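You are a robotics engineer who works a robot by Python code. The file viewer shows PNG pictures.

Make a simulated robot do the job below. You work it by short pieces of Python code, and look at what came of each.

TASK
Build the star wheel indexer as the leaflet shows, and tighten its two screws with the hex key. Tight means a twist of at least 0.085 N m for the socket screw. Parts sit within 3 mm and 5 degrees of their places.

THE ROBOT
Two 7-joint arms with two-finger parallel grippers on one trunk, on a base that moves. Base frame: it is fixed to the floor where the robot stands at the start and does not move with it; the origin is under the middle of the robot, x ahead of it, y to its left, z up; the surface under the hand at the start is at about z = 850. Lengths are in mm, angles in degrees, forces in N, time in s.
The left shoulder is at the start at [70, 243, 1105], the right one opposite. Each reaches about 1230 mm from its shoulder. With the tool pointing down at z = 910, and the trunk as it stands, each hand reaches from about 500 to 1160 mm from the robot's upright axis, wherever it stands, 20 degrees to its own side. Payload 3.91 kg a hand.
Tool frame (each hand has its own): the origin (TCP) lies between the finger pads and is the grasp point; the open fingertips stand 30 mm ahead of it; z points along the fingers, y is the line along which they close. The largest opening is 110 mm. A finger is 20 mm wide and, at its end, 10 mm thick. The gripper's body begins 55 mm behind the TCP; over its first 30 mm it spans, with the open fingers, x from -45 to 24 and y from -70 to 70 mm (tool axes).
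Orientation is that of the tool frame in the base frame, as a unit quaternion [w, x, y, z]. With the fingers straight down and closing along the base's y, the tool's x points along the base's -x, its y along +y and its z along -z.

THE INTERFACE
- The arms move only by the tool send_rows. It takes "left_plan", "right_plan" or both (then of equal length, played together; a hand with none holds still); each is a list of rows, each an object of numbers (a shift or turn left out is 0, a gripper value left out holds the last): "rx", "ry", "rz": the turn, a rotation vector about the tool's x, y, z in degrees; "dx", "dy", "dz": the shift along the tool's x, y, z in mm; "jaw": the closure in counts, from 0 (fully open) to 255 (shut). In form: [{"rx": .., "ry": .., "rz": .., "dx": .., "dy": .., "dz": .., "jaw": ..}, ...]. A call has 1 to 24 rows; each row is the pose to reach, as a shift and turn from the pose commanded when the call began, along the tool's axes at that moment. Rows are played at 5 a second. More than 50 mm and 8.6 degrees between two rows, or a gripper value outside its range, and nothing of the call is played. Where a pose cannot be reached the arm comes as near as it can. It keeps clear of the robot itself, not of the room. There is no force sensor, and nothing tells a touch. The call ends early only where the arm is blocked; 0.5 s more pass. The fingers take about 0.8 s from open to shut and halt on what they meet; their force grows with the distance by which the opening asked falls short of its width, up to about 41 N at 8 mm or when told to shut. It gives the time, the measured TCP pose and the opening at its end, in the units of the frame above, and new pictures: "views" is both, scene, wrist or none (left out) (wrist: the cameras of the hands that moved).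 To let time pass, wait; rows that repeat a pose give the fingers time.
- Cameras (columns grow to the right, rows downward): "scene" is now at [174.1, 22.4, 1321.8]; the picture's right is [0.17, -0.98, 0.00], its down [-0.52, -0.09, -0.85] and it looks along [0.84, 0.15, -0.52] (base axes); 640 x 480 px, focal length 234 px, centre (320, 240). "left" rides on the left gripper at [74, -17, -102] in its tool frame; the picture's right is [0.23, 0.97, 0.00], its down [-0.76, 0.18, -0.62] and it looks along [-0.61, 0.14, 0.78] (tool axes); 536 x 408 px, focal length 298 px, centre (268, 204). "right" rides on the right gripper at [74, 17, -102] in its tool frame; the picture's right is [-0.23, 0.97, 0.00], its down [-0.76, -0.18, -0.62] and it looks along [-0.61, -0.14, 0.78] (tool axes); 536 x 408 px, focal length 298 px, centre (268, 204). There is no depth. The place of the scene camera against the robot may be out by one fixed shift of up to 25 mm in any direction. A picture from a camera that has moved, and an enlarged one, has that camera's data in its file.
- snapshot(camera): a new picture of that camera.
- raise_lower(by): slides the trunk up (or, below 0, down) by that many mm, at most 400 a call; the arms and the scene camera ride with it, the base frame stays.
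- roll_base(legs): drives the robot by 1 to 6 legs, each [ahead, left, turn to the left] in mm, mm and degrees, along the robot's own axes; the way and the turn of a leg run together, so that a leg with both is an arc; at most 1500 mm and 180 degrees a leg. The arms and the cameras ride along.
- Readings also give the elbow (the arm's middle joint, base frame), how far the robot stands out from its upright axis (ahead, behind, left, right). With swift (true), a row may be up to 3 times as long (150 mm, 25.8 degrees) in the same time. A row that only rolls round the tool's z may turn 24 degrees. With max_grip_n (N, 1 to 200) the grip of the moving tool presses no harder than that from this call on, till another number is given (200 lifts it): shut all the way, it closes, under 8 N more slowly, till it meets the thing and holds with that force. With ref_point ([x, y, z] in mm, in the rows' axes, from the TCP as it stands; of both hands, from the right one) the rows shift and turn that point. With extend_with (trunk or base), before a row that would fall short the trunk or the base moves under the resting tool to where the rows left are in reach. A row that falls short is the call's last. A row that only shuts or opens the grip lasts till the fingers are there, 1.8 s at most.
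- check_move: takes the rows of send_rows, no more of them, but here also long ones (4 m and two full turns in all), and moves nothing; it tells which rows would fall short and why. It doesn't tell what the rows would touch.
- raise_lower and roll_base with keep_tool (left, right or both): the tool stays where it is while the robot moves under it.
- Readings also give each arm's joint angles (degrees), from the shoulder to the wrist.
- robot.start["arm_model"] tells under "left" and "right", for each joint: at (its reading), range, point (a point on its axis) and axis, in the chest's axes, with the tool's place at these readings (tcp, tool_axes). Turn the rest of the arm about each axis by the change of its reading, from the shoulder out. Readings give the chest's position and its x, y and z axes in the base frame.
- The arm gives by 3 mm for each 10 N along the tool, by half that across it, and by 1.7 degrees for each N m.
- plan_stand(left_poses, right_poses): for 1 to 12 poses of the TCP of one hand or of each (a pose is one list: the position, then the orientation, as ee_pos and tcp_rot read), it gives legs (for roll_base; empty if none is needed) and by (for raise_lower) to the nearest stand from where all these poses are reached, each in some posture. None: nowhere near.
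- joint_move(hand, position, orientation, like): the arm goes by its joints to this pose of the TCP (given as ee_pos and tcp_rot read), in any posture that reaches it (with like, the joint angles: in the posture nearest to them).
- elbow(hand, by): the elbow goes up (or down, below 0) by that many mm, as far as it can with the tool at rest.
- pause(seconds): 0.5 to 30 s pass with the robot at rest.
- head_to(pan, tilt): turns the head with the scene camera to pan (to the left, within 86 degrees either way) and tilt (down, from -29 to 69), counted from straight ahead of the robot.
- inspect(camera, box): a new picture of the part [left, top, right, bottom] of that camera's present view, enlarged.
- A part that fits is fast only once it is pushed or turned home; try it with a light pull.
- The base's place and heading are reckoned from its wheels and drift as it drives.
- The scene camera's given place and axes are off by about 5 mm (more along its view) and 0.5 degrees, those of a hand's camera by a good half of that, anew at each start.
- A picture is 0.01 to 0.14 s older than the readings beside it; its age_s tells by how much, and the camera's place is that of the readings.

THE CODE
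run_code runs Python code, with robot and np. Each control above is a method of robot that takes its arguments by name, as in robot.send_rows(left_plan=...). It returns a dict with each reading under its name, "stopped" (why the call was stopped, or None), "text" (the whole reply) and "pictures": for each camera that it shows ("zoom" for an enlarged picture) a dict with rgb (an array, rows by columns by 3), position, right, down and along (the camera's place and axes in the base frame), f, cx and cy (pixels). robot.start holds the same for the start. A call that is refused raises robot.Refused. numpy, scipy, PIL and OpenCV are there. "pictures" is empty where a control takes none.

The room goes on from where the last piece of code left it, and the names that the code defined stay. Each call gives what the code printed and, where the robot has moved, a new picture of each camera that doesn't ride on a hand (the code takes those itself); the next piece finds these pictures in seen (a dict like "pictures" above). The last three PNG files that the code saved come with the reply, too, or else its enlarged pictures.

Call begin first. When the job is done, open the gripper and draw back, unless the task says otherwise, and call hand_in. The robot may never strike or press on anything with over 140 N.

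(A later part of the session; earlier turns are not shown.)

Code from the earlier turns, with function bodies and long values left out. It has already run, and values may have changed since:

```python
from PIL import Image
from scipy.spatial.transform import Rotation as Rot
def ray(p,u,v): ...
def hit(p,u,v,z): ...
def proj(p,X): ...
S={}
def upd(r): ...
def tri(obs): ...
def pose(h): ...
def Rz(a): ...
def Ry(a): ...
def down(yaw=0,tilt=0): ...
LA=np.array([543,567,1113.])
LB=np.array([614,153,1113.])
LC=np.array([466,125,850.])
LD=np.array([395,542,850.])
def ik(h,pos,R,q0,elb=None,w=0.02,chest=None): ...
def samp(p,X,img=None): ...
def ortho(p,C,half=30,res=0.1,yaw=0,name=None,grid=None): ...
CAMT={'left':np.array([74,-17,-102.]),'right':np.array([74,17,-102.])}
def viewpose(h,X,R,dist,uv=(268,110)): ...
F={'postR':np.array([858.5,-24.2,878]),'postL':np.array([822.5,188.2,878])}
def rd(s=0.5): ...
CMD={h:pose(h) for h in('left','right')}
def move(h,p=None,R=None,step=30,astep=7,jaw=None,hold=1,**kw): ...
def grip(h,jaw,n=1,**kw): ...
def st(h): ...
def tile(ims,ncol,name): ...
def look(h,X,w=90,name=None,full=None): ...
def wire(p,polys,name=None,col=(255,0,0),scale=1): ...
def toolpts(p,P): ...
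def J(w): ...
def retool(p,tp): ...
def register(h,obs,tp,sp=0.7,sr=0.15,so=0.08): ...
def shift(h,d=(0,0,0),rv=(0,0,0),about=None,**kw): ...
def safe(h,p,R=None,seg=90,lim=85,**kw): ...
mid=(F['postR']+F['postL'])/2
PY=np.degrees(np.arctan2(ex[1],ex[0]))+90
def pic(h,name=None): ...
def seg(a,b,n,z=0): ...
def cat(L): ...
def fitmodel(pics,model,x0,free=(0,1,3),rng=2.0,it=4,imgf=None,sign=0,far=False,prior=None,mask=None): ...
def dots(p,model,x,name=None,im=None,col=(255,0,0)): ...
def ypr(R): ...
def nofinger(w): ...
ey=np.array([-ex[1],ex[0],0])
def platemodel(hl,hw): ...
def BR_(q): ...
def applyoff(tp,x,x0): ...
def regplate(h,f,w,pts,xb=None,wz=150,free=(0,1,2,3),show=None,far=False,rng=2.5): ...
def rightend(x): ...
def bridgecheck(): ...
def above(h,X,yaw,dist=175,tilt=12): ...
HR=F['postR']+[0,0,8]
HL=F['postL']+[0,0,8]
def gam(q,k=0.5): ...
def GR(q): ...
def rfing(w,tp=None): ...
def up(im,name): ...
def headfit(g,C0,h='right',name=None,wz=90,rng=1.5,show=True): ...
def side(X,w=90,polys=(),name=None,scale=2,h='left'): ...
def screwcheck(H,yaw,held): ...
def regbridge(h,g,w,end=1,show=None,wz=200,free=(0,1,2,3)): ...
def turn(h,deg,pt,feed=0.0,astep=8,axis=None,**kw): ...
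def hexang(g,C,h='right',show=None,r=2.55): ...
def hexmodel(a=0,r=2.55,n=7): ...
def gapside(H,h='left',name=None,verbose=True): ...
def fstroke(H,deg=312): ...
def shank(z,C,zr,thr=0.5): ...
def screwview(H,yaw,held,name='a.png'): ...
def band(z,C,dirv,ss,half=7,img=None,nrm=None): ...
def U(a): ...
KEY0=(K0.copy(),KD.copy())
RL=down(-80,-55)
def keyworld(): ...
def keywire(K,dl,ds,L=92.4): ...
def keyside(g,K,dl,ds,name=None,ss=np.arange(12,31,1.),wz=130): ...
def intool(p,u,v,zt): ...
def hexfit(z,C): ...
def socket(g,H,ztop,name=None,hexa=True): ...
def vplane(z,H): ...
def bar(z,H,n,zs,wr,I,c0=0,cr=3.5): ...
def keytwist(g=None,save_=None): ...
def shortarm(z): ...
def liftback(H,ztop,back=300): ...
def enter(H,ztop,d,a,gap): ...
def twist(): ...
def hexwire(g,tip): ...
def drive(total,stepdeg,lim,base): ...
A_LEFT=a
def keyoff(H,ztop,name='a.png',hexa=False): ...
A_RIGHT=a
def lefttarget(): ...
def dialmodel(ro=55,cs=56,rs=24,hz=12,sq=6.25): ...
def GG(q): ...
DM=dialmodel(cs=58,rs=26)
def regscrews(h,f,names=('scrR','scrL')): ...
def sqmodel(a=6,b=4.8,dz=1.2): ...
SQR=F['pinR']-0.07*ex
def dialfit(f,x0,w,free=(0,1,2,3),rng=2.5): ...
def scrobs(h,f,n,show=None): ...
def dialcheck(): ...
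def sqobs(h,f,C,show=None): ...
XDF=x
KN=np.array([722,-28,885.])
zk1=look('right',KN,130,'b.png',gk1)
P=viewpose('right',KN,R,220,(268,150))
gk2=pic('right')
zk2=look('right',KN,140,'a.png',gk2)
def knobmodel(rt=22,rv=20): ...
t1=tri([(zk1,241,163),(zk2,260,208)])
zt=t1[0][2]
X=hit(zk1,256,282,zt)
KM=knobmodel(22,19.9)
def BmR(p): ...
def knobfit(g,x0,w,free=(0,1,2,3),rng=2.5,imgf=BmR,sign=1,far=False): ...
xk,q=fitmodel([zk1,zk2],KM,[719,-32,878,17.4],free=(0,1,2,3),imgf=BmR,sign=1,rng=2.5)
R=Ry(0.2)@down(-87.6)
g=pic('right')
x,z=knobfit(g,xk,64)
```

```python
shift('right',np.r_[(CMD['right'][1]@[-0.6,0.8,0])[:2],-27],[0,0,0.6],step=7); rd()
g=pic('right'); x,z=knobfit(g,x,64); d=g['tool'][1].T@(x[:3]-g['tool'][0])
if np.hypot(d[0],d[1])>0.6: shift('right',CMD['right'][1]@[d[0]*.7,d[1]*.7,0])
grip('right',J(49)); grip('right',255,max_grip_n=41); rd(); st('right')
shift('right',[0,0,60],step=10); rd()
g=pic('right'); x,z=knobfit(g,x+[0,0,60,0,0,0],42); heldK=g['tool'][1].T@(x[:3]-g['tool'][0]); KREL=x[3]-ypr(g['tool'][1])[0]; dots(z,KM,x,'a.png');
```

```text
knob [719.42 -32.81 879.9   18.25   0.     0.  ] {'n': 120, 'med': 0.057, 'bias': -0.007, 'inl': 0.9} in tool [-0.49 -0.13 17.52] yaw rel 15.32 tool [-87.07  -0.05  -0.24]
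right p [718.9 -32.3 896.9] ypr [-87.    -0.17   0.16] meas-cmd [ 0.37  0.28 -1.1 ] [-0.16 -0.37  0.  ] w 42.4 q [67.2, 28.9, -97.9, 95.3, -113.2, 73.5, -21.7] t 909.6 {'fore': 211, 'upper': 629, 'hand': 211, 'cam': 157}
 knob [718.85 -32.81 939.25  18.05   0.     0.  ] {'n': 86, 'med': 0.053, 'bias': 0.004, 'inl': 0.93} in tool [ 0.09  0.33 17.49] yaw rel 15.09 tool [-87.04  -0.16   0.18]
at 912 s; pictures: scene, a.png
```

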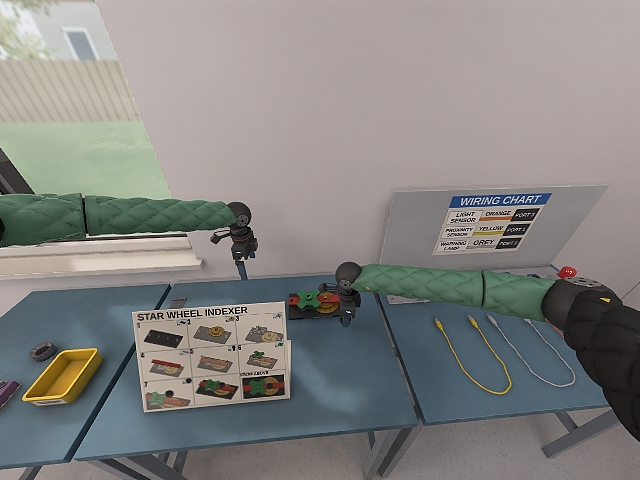

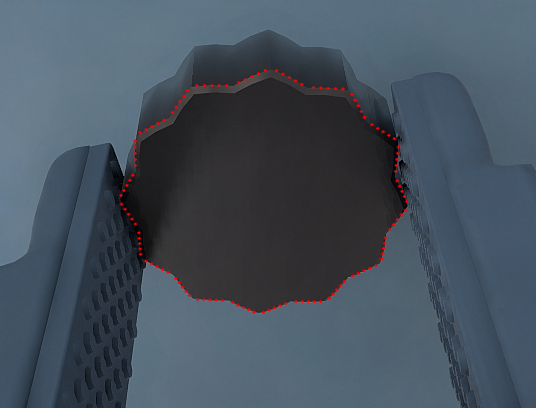

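```python
PLv=np.array([755,150,1260.]); print(safe('left',[780,280,1240],down(-80)),safe('left',PLv,RL,seg=50)); st('left')
fl=pic('left'); o,dv=ray(fl,268,150); Xk=o+dv/np.linalg.norm(dv)*260; print(o,dv,Xk)
Rk=Rot.from_rotvec(ey*62,degrees=True).as_matrix()@down(-170); Pk=Xk-Rk@[0,0,45]; print(Pk,Rk[:,2],pose('left')[0])
print(safe('right',[760,-120,1150],down(-130)),safe('right',[790,-120,1250],down(-170)))
q,e,pts=ik('right',Pk,Rk,np.array(S['right_joint angles'])); print(q,e)
```

```text
True True
left p [ 753.3  150.6 1260.5] ypr [-79.91 -54.58  -0.09] meas-cmd [-1.7  0.6  0.5] [0.4  0.13 0.01] w 110.0 q [85.6, 57.7, -91.2, 111.4, 119.7, -39.7, -43.7] t 919.3 {'fore': 280, 'upper': 354, 'hand': 203, 'cam': 201}
[ 714.47  267.61 1260.55] [ 0.29 -0.97 -0.14] [ 787.66   20.52 1226.01]
[ 794.33  -18.64 1247.14] [-0.15  0.87 -0.47] [ 753.3  150.6 1260.5]
True True
[ 58.19  34.69 -55.03  95.12 -66.86  66.2   35.06] 0.004947828283383835
at 927 s; pictures: scene
```

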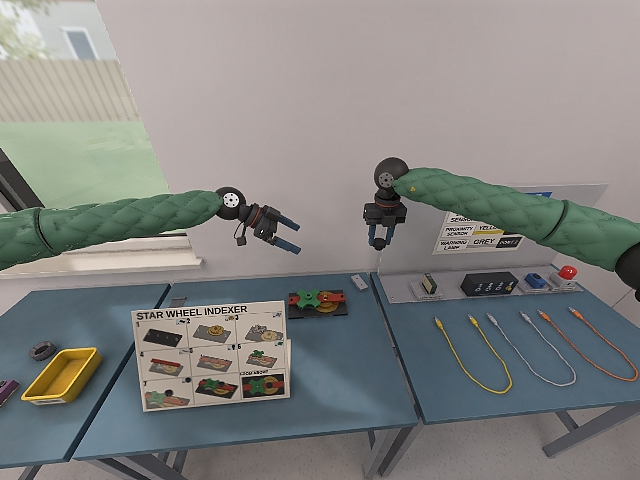

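```python
move('right',Pk,Rk,step=20,astep=6); rd(); st('right')
P,R=pose('right'); zu=look('left',P+R@[0,0,45],110,'b.png')
def planeimg(z,P,R,zt,half=24,res=0.06):
    a=np.arange(half,-half,-res); b=np.arange(-half,half,res)
    X=np.stack(np.broadcast_arrays(a[:,None],b[None,:],zt),-1)@R.T+P
    return samp(z,X).clip(0,255).astype('uint8')
im=planeimg(gam(zu,0.45),P,R,44.8).copy(); im[::8,400]=(0,255,0); im[400,::8]=(0,255,0); Image.fromarray(im).save('a.png')
```

```text
right p [ 794.6  -17.6 1247.1] ypr [-170.16    0.55  -61.94] meas-cmd [ 0.27  1.04 -0.04] [-0.02 -0.26  0.02] w 42.4 q [60.7, 36.8, -58.7, 96.8, -64.3, 63.2, 34.3] t 930.1 {'fore': 456, 'upper': 678, 'hand': 282, 'cam': 407}
at 930 s; pictures: scene, b.png, a.png
```

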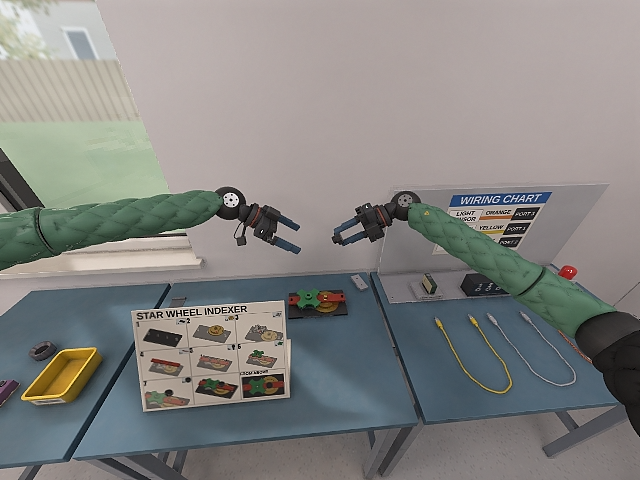

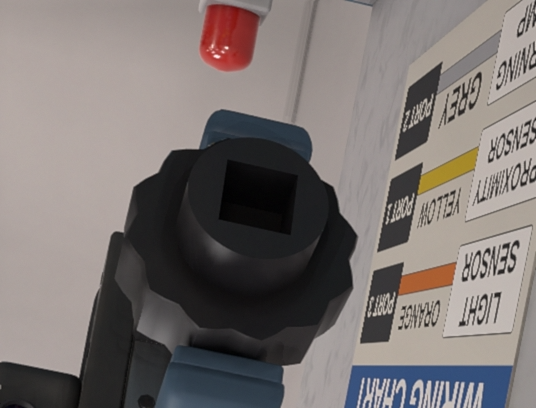

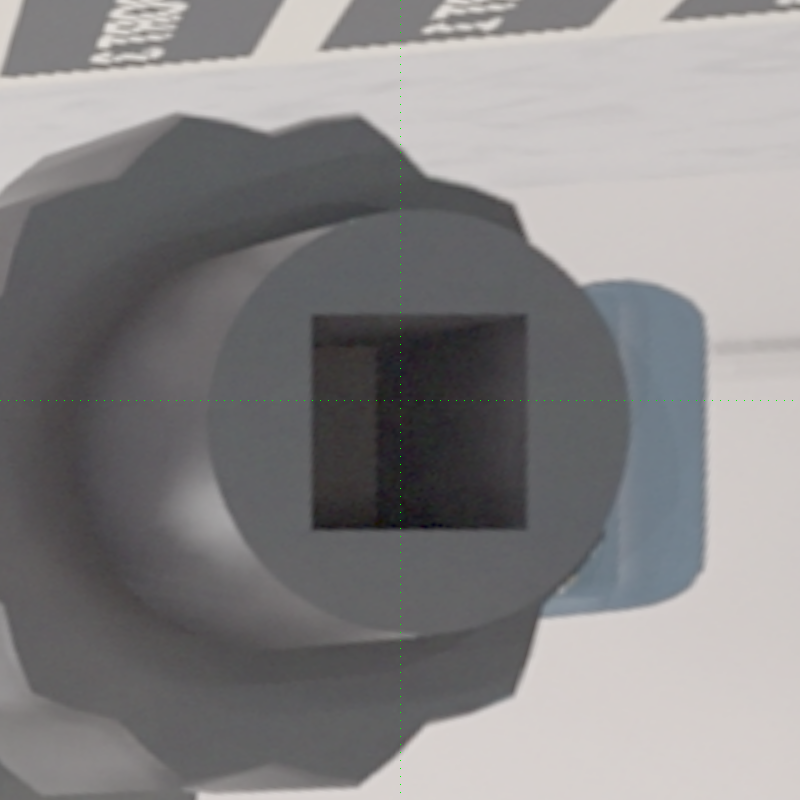

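```python
move('right',[790,-120,1250],down(-170),step=20,astep=6)
print(safe('left',[780,330,1260],down(-80),seg=60))
print(safe('right',[790,-100,1150],down(-90)),safe('right',[830,0,1030],down(10)))
R=Ry(0.2)@down(PY+0.4); tgt=SQR[:2]-(R@heldK)[:2]+[-0.4,0]
move('right',np.r_[tgt,990],R); move('right',np.r_[tgt,956],step=8); rd(); st('right')
def dialobs(h,f,show=None):
    z=retool(look(h,XDF[:3],260,full=f),f['tool'])
    x,q=fitmodel(z,DM,XDF,free=(0,1),imgf=GG,sign=-1,mask=nofinger(44),rng=2.5); print('   dial',(x-XDF)[:2],q)
    if show is not None: show.append(dots(z,DM,x))
    return (XDF[:3],z,*proj(z,x[:3]))
def knobcheck():
    g=pic('right'); sh=[]; tp=register('right',[scrobs('right',g,'scrR',sh),dialobs('right',g,sh)],g['tool']); g=retool(g,tp)
    x,z=knobfit(g,[*toolpts(g,heldK),ypr(tp[1])[0]+15],42,imgf=None,sign=0,rng=0.8); d=SQR-x[:3]
    print('to square',d[:2],'model',(SQR-toolpts(g,heldK+[0,0,27]))[:2],'knob bottom z',round(x[2]-27.3,2),'lag',round(tp[0][2]-CMD['right'][0][2],2))
    tile(sh+[dots(gam(z,.7),KM,x)],3,'a.png'); return x,SQR-toolpts(g,heldK+[0,0,27])
x,d=knobcheck()
```

```text
True
True True
right p [841.5  45.7 955.4] ypr [ 9.87 -0.13  0.22] meas-cmd [-0.12  0.28 -0.6 ] [ 0.24 -0.29 -0.19] w 42.4 q [73.7, 17.3, -96.4, 77.3, -103.6, 75.1, -127.3] t 951.8 {'fore': 250, 'upper': 547, 'hand': 247, 'cam': 192}
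   scrR [-0.6  -1.06] 0.019
   dial [-0.81 -1.07] {'n': 188, 'med': 0.087, 'bias': -0.076, 'inl': 0.74}
  reg [ 0.68  0.93  0.01  0.09 -0.02 -0.04] res [ 0.01 -0.    0.    0.01]
 knob [842.12  47.08 937.62  24.88   0.     0.  ] {'n': 86, 'med': 0.059, 'bias': 0.001, 'inl': 0.9} in tool [ 0.02  0.3  17.58] yaw rel 15.05 tool [ 9.83 -0.16  0.3 ]
to square [-0.3  -1.35] model [-0.29 -1.52] knob bottom z 910.32 lag -0.8
at 952 s; pictures: scene, a.png
```

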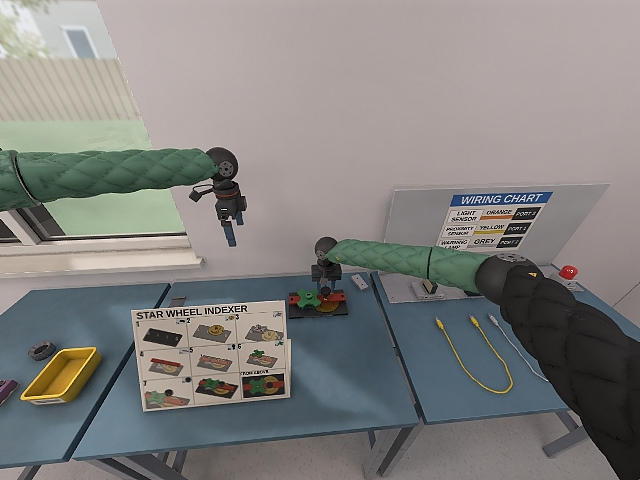

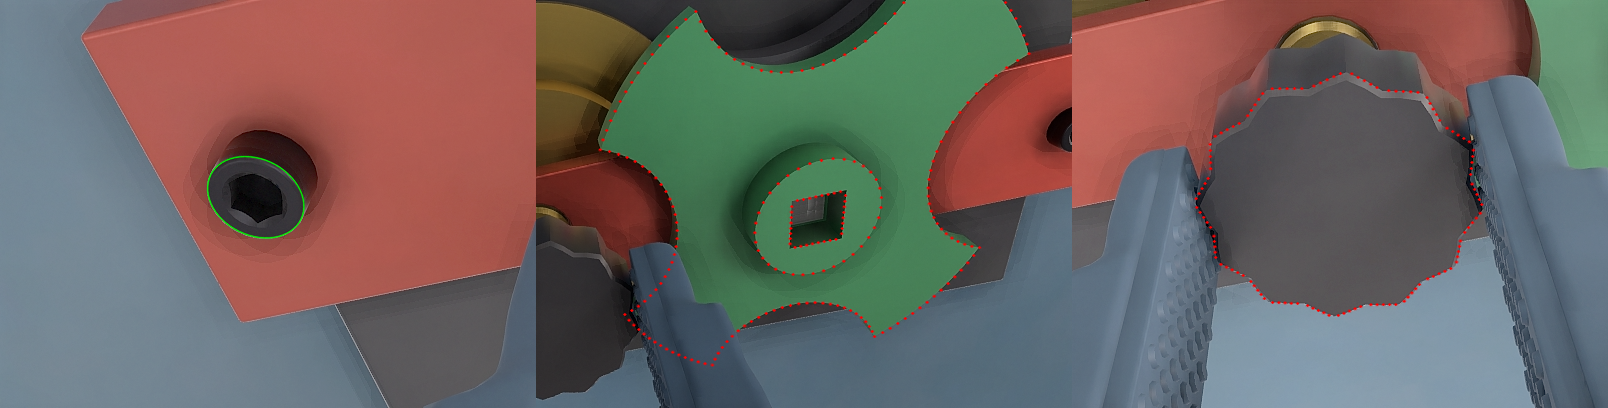

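```python
shift('right',[d[0]*.8,d[1]*.8,-4.0],[-0.2,0.1,0],about=x[:3]-[0,0,27],step=2); rd(); x,d=knobcheck()
if np.linalg.norm(d[:2])>0.4:
    shift('right',[d[0]*.55,d[1]*.55,0]); rd(); x,d=knobcheck()
shift('right',[0,0,-5],step=1.2); rd(); x,d=knobcheck()
```

```text
scrR [-0.96  0.37] 0.039
   dial [-1.06 -0.54] {'n': 184, 'med': 0.165, 'bias': -0.153, 'inl': 0.46}
  reg [ 0.51  0.05  0.95  0.03 -0.01 -0.08] res [-0.01 -0.    0.01  0.01]
 knob [841.99  45.87 933.79  24.96   0.     0.  ] {'n': 87, 'med': 0.059, 'bias': -0.003, 'inl': 0.78} in tool [-0.09  0.25 17.78] yaw rel 15.17 tool [ 9.79  0.02 -0.25]
to square [-0.18 -0.14] model [ 0.   -0.07] knob bottom z 906.49 lag -0.43
   scrR [-0.16 -0.02] 0.02
   dial [-0.36 -0.16] {'n': 183, 'med': 0.106, 'bias': -0.083, 'inl': 0.75}
  reg [ 0.19  0.04  0.13  0.03  0.   -0.07] res [-0.   -0.01  0.    0.01]
 knob [842.17  45.66 928.09  24.96   0.     0.  ] {'n': 87, 'med': 0.081, 'bias': 0.005, 'inl': 0.78} in tool [-0.38  0.24 18.27] yaw rel 15.13 tool [ 9.84  0.47 -0.04]
to square [-0.35  0.07] model [0.34 0.11] knob bottom z 900.79 lag -0.65
at 956 s; pictures: scene, a.png
```

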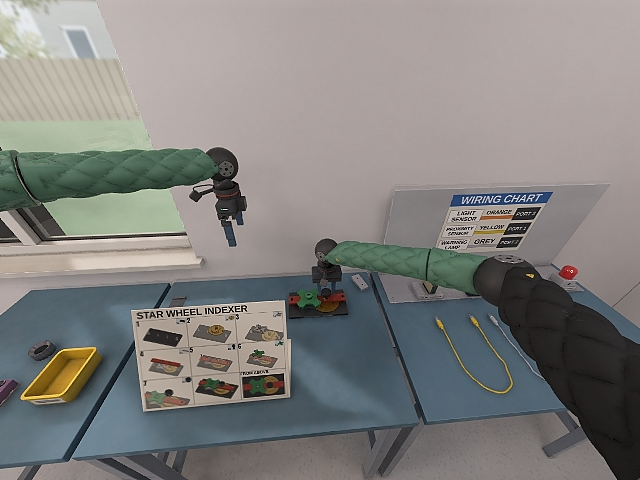

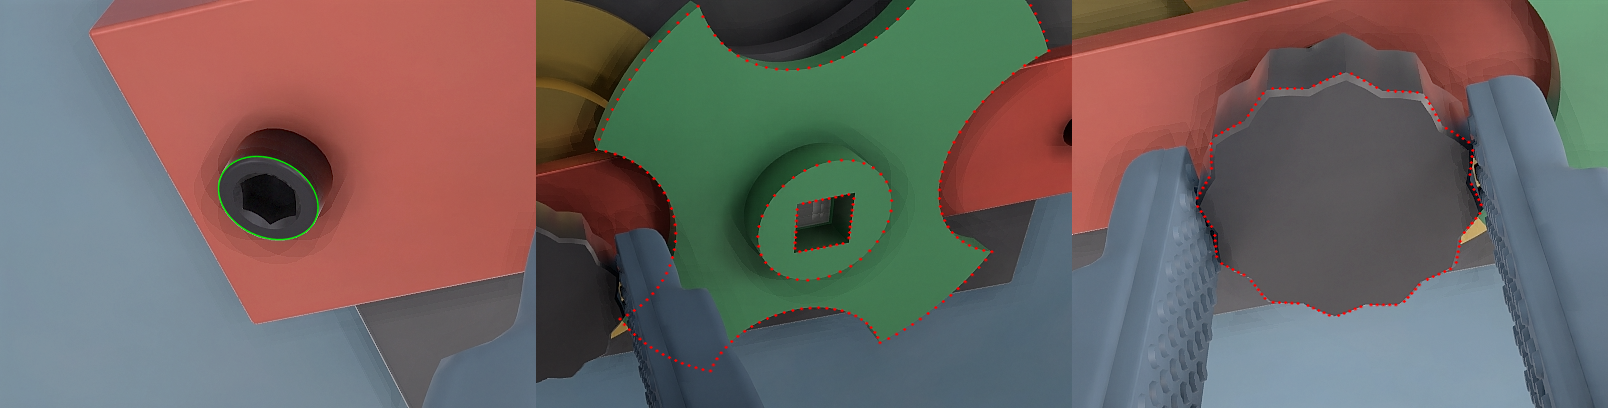

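```python
shift('right',[0,0,-5],step=1.5); rd(); x,d=knobcheck()
for i in range(4):
    shift('right',[0,0,-3],step=1.5); rd(); x,d=knobcheck()
    if pose('right')[0][2]-CMD['right'][0][2]>4: break
```

```text
scrR [0.22 0.28] 0.039
   dial [-0.08 -0.37] {'n': 181, 'med': 0.127, 'bias': -0.123, 'inl': 0.54}
  reg [-0.37 -0.02  0.6   0.05  0.02 -0.12] res [-0.01 -0.01  0.01  0.01]
 knob [842.07  45.77 923.55  25.09   0.     0.  ] {'n': 87, 'med': 0.072, 'bias': -0.0, 'inl': 0.83} in tool [-0.39  0.31 18.31] yaw rel 15.28 tool [ 9.81  0.37 -0.06]
to square [-0.25 -0.04] model [0.39 0.08] knob bottom z 896.25 lag -0.15
   scrR [-0.47  0.67] 0.037
   dial [-0.58 -0.49] {'n': 174, 'med': 0.187, 'bias': -0.169, 'inl': 0.39}
  reg [-0.08 -0.12  1.12  0.03  0.01 -0.09] res [-0.02 -0.    0.02  0.01]
 knob [842.1   45.53 920.93  25.1    0.     0.  ] {'n': 87, 'med': 0.064, 'bias': 0.0, 'inl': 0.85} in tool [-0.35  0.3  18.23] yaw rel 15.31 tool [ 9.79  0.32 -0.08]
to square [-0.29  0.2 ] model [0.29 0.31] knob bottom z 893.63 lag 0.15
   scrR [-0.44  0.59] 0.037
   dial [-0.56 -0.54] {'n': 174, 'med': 0.189, 'bias': -0.161, 'inl': 0.41}
  reg [-0.09 -0.07  1.08  0.03  0.01 -0.09] res [-0.02 -0.    0.02  0.01]
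 knob [842.14  45.55 920.92  25.11   0.     0.  ] {'n': 87, 'med': 0.07, 'bias': 0.006, 'inl': 0.83} in tool [-0.33  0.29 18.2 ] yaw rel 15.31 tool [ 9.8   0.32 -0.07]
to square [-0.32  0.18] model [0.23 0.28] knob bottom z 893.62 lag 3.12
  off cmd by [0.63 1.43 5.39] [ 0.06  0.03 -0.19]
   scrR [-0.5   0.61] 0.04
   dial [-0.57 -0.6 ] {'n': 175, 'med': 0.179, 'bias': -0.147, 'inl': 0.43}
  reg [-0.09 -0.04  1.16  0.02  0.01 -0.08] res [-0.02 -0.    0.02  0.01]
 knob [842.12  45.62 920.98  25.12   0.     0.  ] {'n': 87, 'med': 0.063, 'bias': -0.001, 'inl': 0.83} in tool [-0.32  0.3  18.18] yaw rel 15.31 tool [ 9.81  0.32 -0.08]
to square [-0.31  0.11] model [0.23 0.22] knob bottom z 893.68 lag 6.16
at 961 s; pictures: scene, a.png
```

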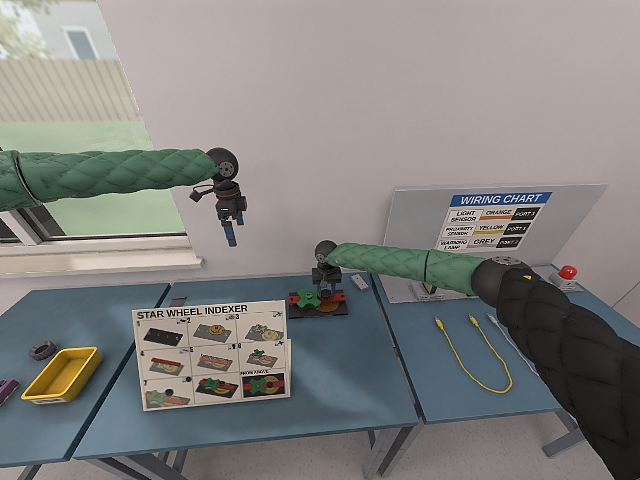

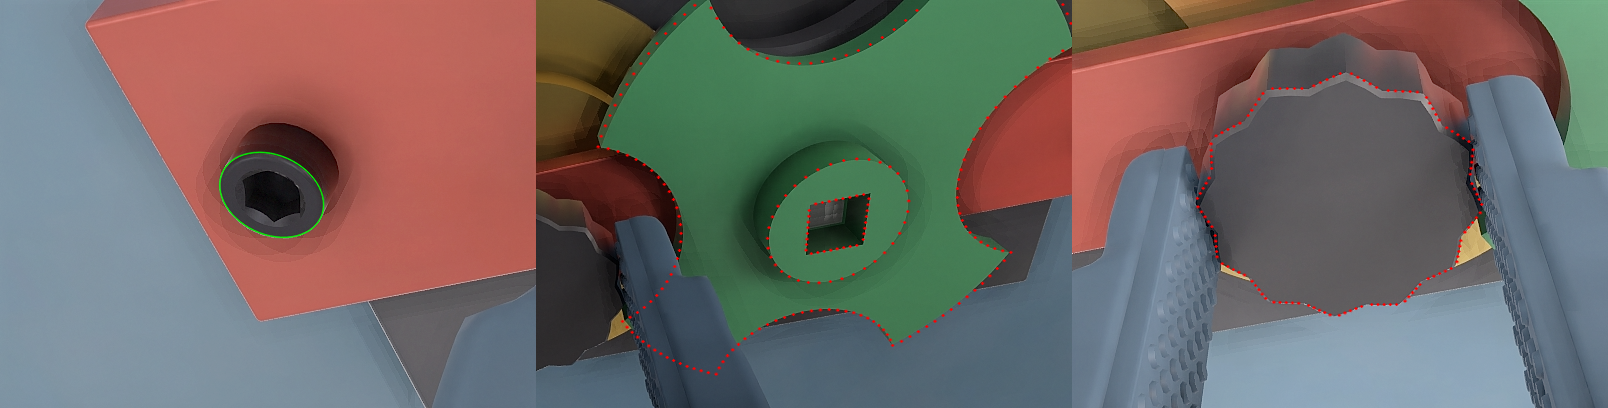

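```python
shift('right',[0,0,6],step=2); grip('right',J(48)); grip('right',J(56)); shift('right',[0,0,70],step=12); grip('right',0)
R=down(10); P=viewpose('right',mid+[0,0,15],R,270,(268,80)); move('right',P,R); rd(); st('right')
g=pic('right'); tp=regscrews('right',g); g=retool(g,tp)
zt=retool(look('right',mid+[0,0,10],330,full=g),tp); Image.fromarray(ortho(zt,[*mid[:2],898],135,0.3,yaw=PY)[170:730]).save('a.png')
xk,_=knobfit(g,[*SQR[:2],921,PY+15],110,imgf=None,sign=0,rng=1.5)
z=retool(look('right',XDF[:3],220,full=g),tp); print('dial',*fitmodel(z,DM,XDF,free=(0,1,2,3),imgf=GG,sign=-1))
zg=retool(look('right',F['gold'],220,full=g),tp)
for n,H,a0 in(('L',HL,A_LEFT),('R',HR,A_RIGHT)): C,a,im=socket(g,H,898.3); print(n,'socket now',a,'after tightening',a0)
# low view from the front right
R=down(35,-42); P=viewpose('right',mid+[0,0,10],R,400,(268,160)); print(P,Rz(-PY)@P,Rz(-PY)@(P+R@CAMT['right']),Rz(-PY)@(P+R@[0,0,-190]))
```

```text
right p [ 839.4   83.1 1056.8] ypr [ 9.76 -0.34 -0.03] meas-cmd [-0.16  1.17  0.12] [ 0.03 -0.34 -0.24] w 109.9 q [79.2, 16.0, -93.9, 80.8, -100.0, 81.1, -124.0] t 969.3 {'fore': 269, 'upper': 552, 'hand': 231, 'cam': 177}
   scrR [-0.52 -0.17] 0.022
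   scrL [-0.25 -0.08] 0.021
  reg [ 0.29  0.13 -0.05  0.   -0.04  0.07] res [ 0.    0.01 -0.   -0.  ]
 knob [841.44  45.69 922.84  25.18   0.     0.  ] {'n': 120, 'med': 0.055, 'bias': -0.0, 'inl': 0.91} in tool [  5.94 -37.21 134.07] yaw rel 15.3 tool [ 9.88 -0.38 -0.02]
dial [830.45 115.22 901.95   9.03   0.     0.  ] {'n': 224, 'med': 0.054, 'bias': 0.001, 'inl': 0.87}
  hex corner dir 42.0 score 19.4 0.2 0.3
L socket now 42.0 after tightening 44.0
  hex corner dir 50.0 score 20.0 0.3 -0.3
R socket now 50.0 after tightening 51.0
[612.67 -39.98 995.05] [ 597.28 -142.19  995.05] [ 477.52 -182.41 1019.52] [ 482.38 -196.61 1136.25]
at 969 s; pictures: scene, a.png
```

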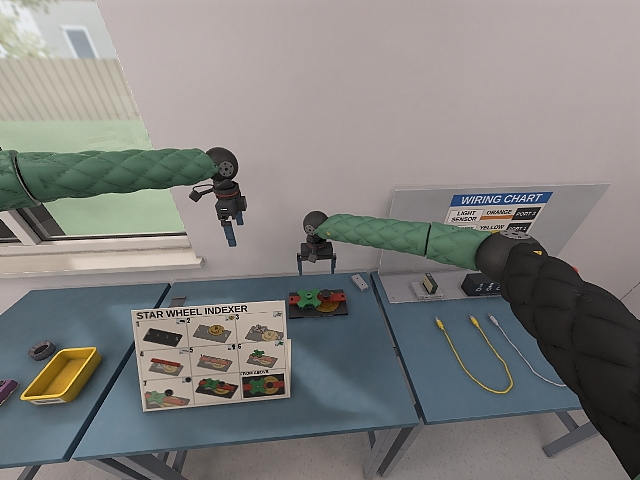

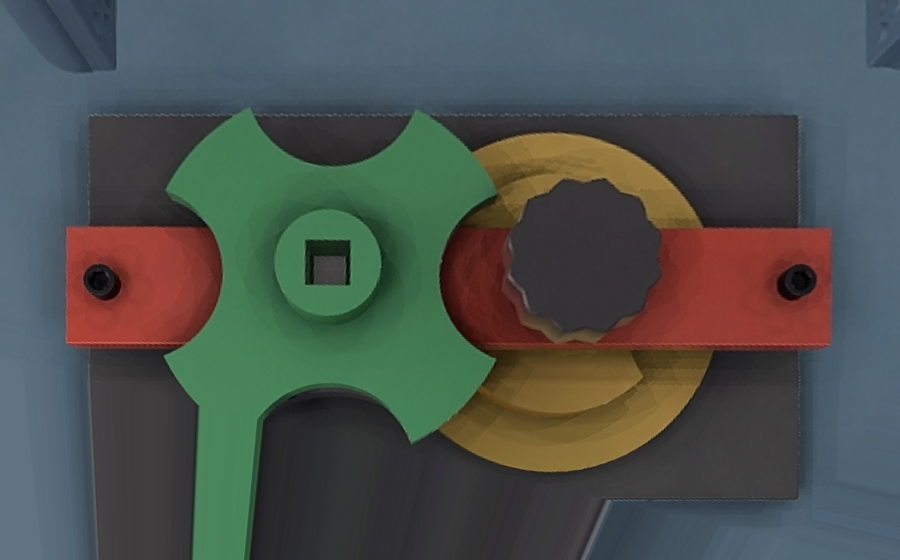

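```python
R=down(30,-42); P=viewpose('right',mid+[0,-20,10],R,400,(268,160))
print(safe('right',[720,-90,1080],down(20,-15)),safe('right',P,R,seg=60)); rd(); st('right')
g=pic('right'); z=look('right',mid+[0,0,5],230,full=g); up(wire(gam(z,.8),[],scale=2),'a.png')
z=look('right',SQR+[0,0,10],100,full=g); up(wire(gam(z,.7),[],scale=1.6),'b.png')
```

```text
True True
right p [602.7 -39.2 994.3] ypr [ 30.02 -42.31  -0.19] meas-cmd [-0.34  0.86 -0.75] [ 0.03 -0.34 -0.1 ] w 109.9 q [64.7, 43.9, -101.3, 127.8, -164.1, 61.8, -106.8] t 977.0 {'fore': 283, 'upper': 708, 'hand': 189, 'cam': 251}
at 977 s; pictures: scene, a.png, b.png
```

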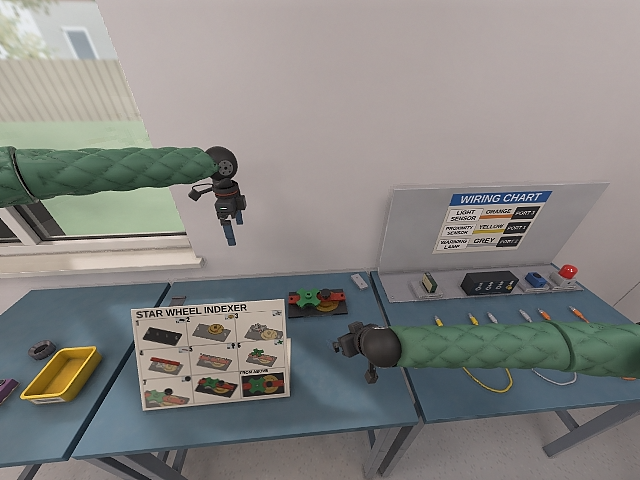

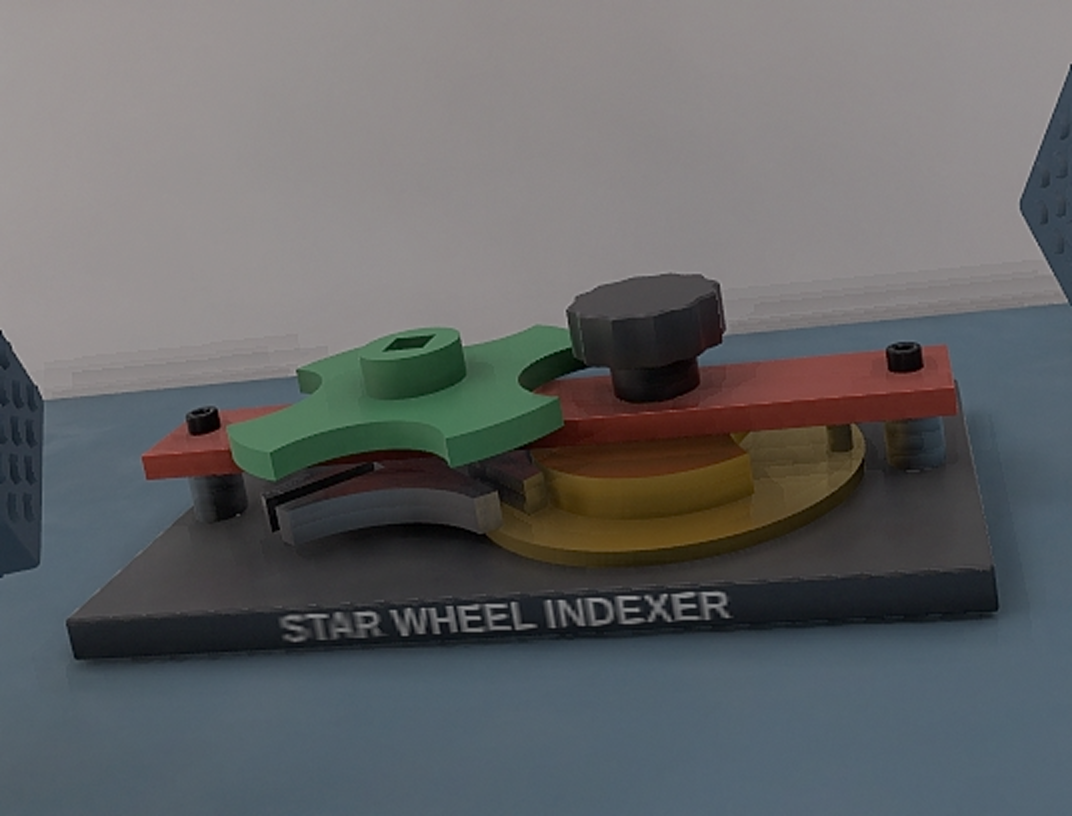

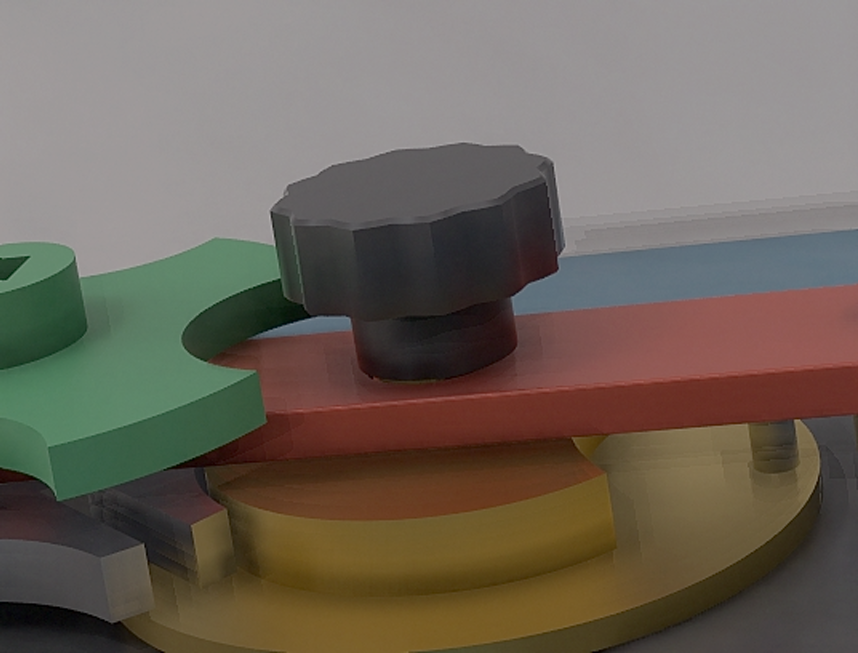

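```python
print(safe('right',[640,-150,1150],down(15,-15),seg=60),safe('right',[620,-200,1280],down(5))); st('right')
print(safe('left',[740,420,1290],down(-30)),safe('left',[700,500,1290],down(5))); rd(); st('left')
f=pic('left'); L=keywire(KEY0[0],KEY0[1],U(-158.6))+[np.array([LA,LB])]
wire(f,L,'a.png',scale=1.6)
r=upd(robot.head_to(pan=10,tilt=45)); sc=r['pictures']['scene']; wire(sc,[np.array([LA,LB,LC,LD,LA])],'b.png',scale=1.5); print(S['left_width'],S['right_width'])
```

```text
True True
right p [ 619.6 -198.6 1278.9] ypr [ 4.93 -0.34 -0.01] meas-cmd [-0.4  1.4 -1.1] [ 0.01 -0.34 -0.07] w 109.9 q [94.6, 54.6, -89.4, 126.1, -86.0, 91.6, -113.4] t 983.6 {'fore': 507, 'upper': 740, 'hand': 394, 'cam': 459}
True True
left p [ 699.1  498.8 1292. ] ypr [4.93 0.1  0.35] meas-cmd [-0.9 -1.2  2. ] [ 0.34  0.13 -0.07] w 110.0 q [112.2, 72.6, -109.9, 108.3, 95.9, -89.2, 39.5] t 989.6 {'fore': 378, 'upper': 495, 'hand': 231, 'cam': 295}
110.0 109.9
at 991 s; pictures: scene, a.png, b.png
```

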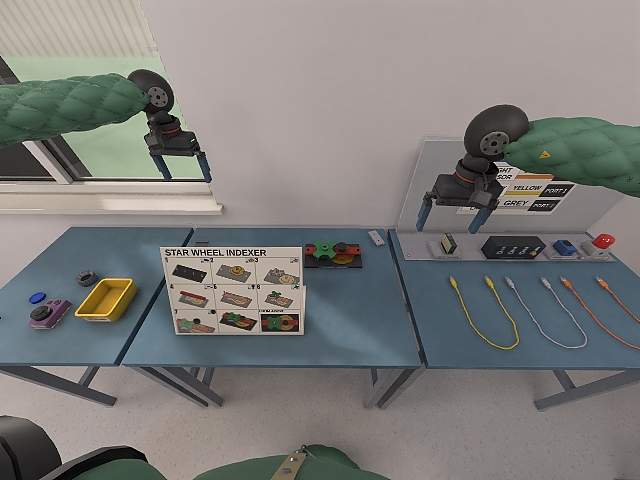

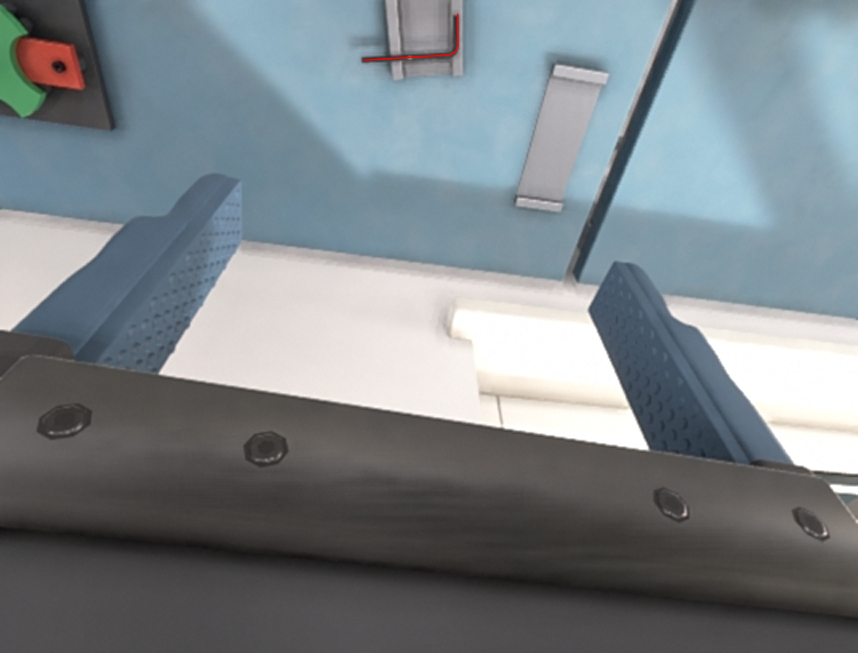

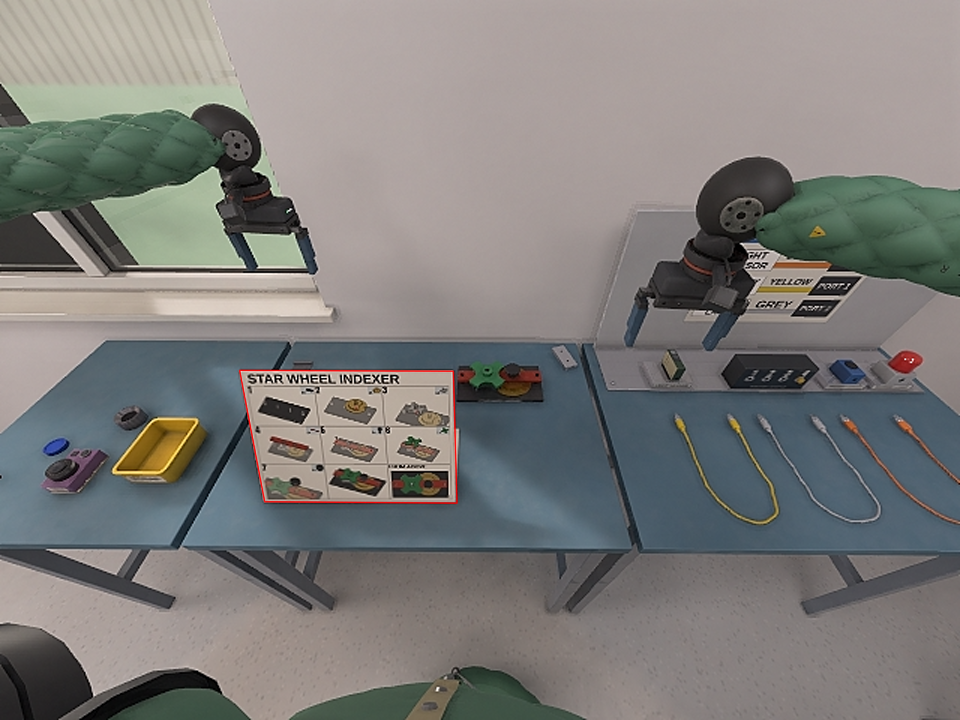

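Request:
hand_in()

```text
Handed in.
```

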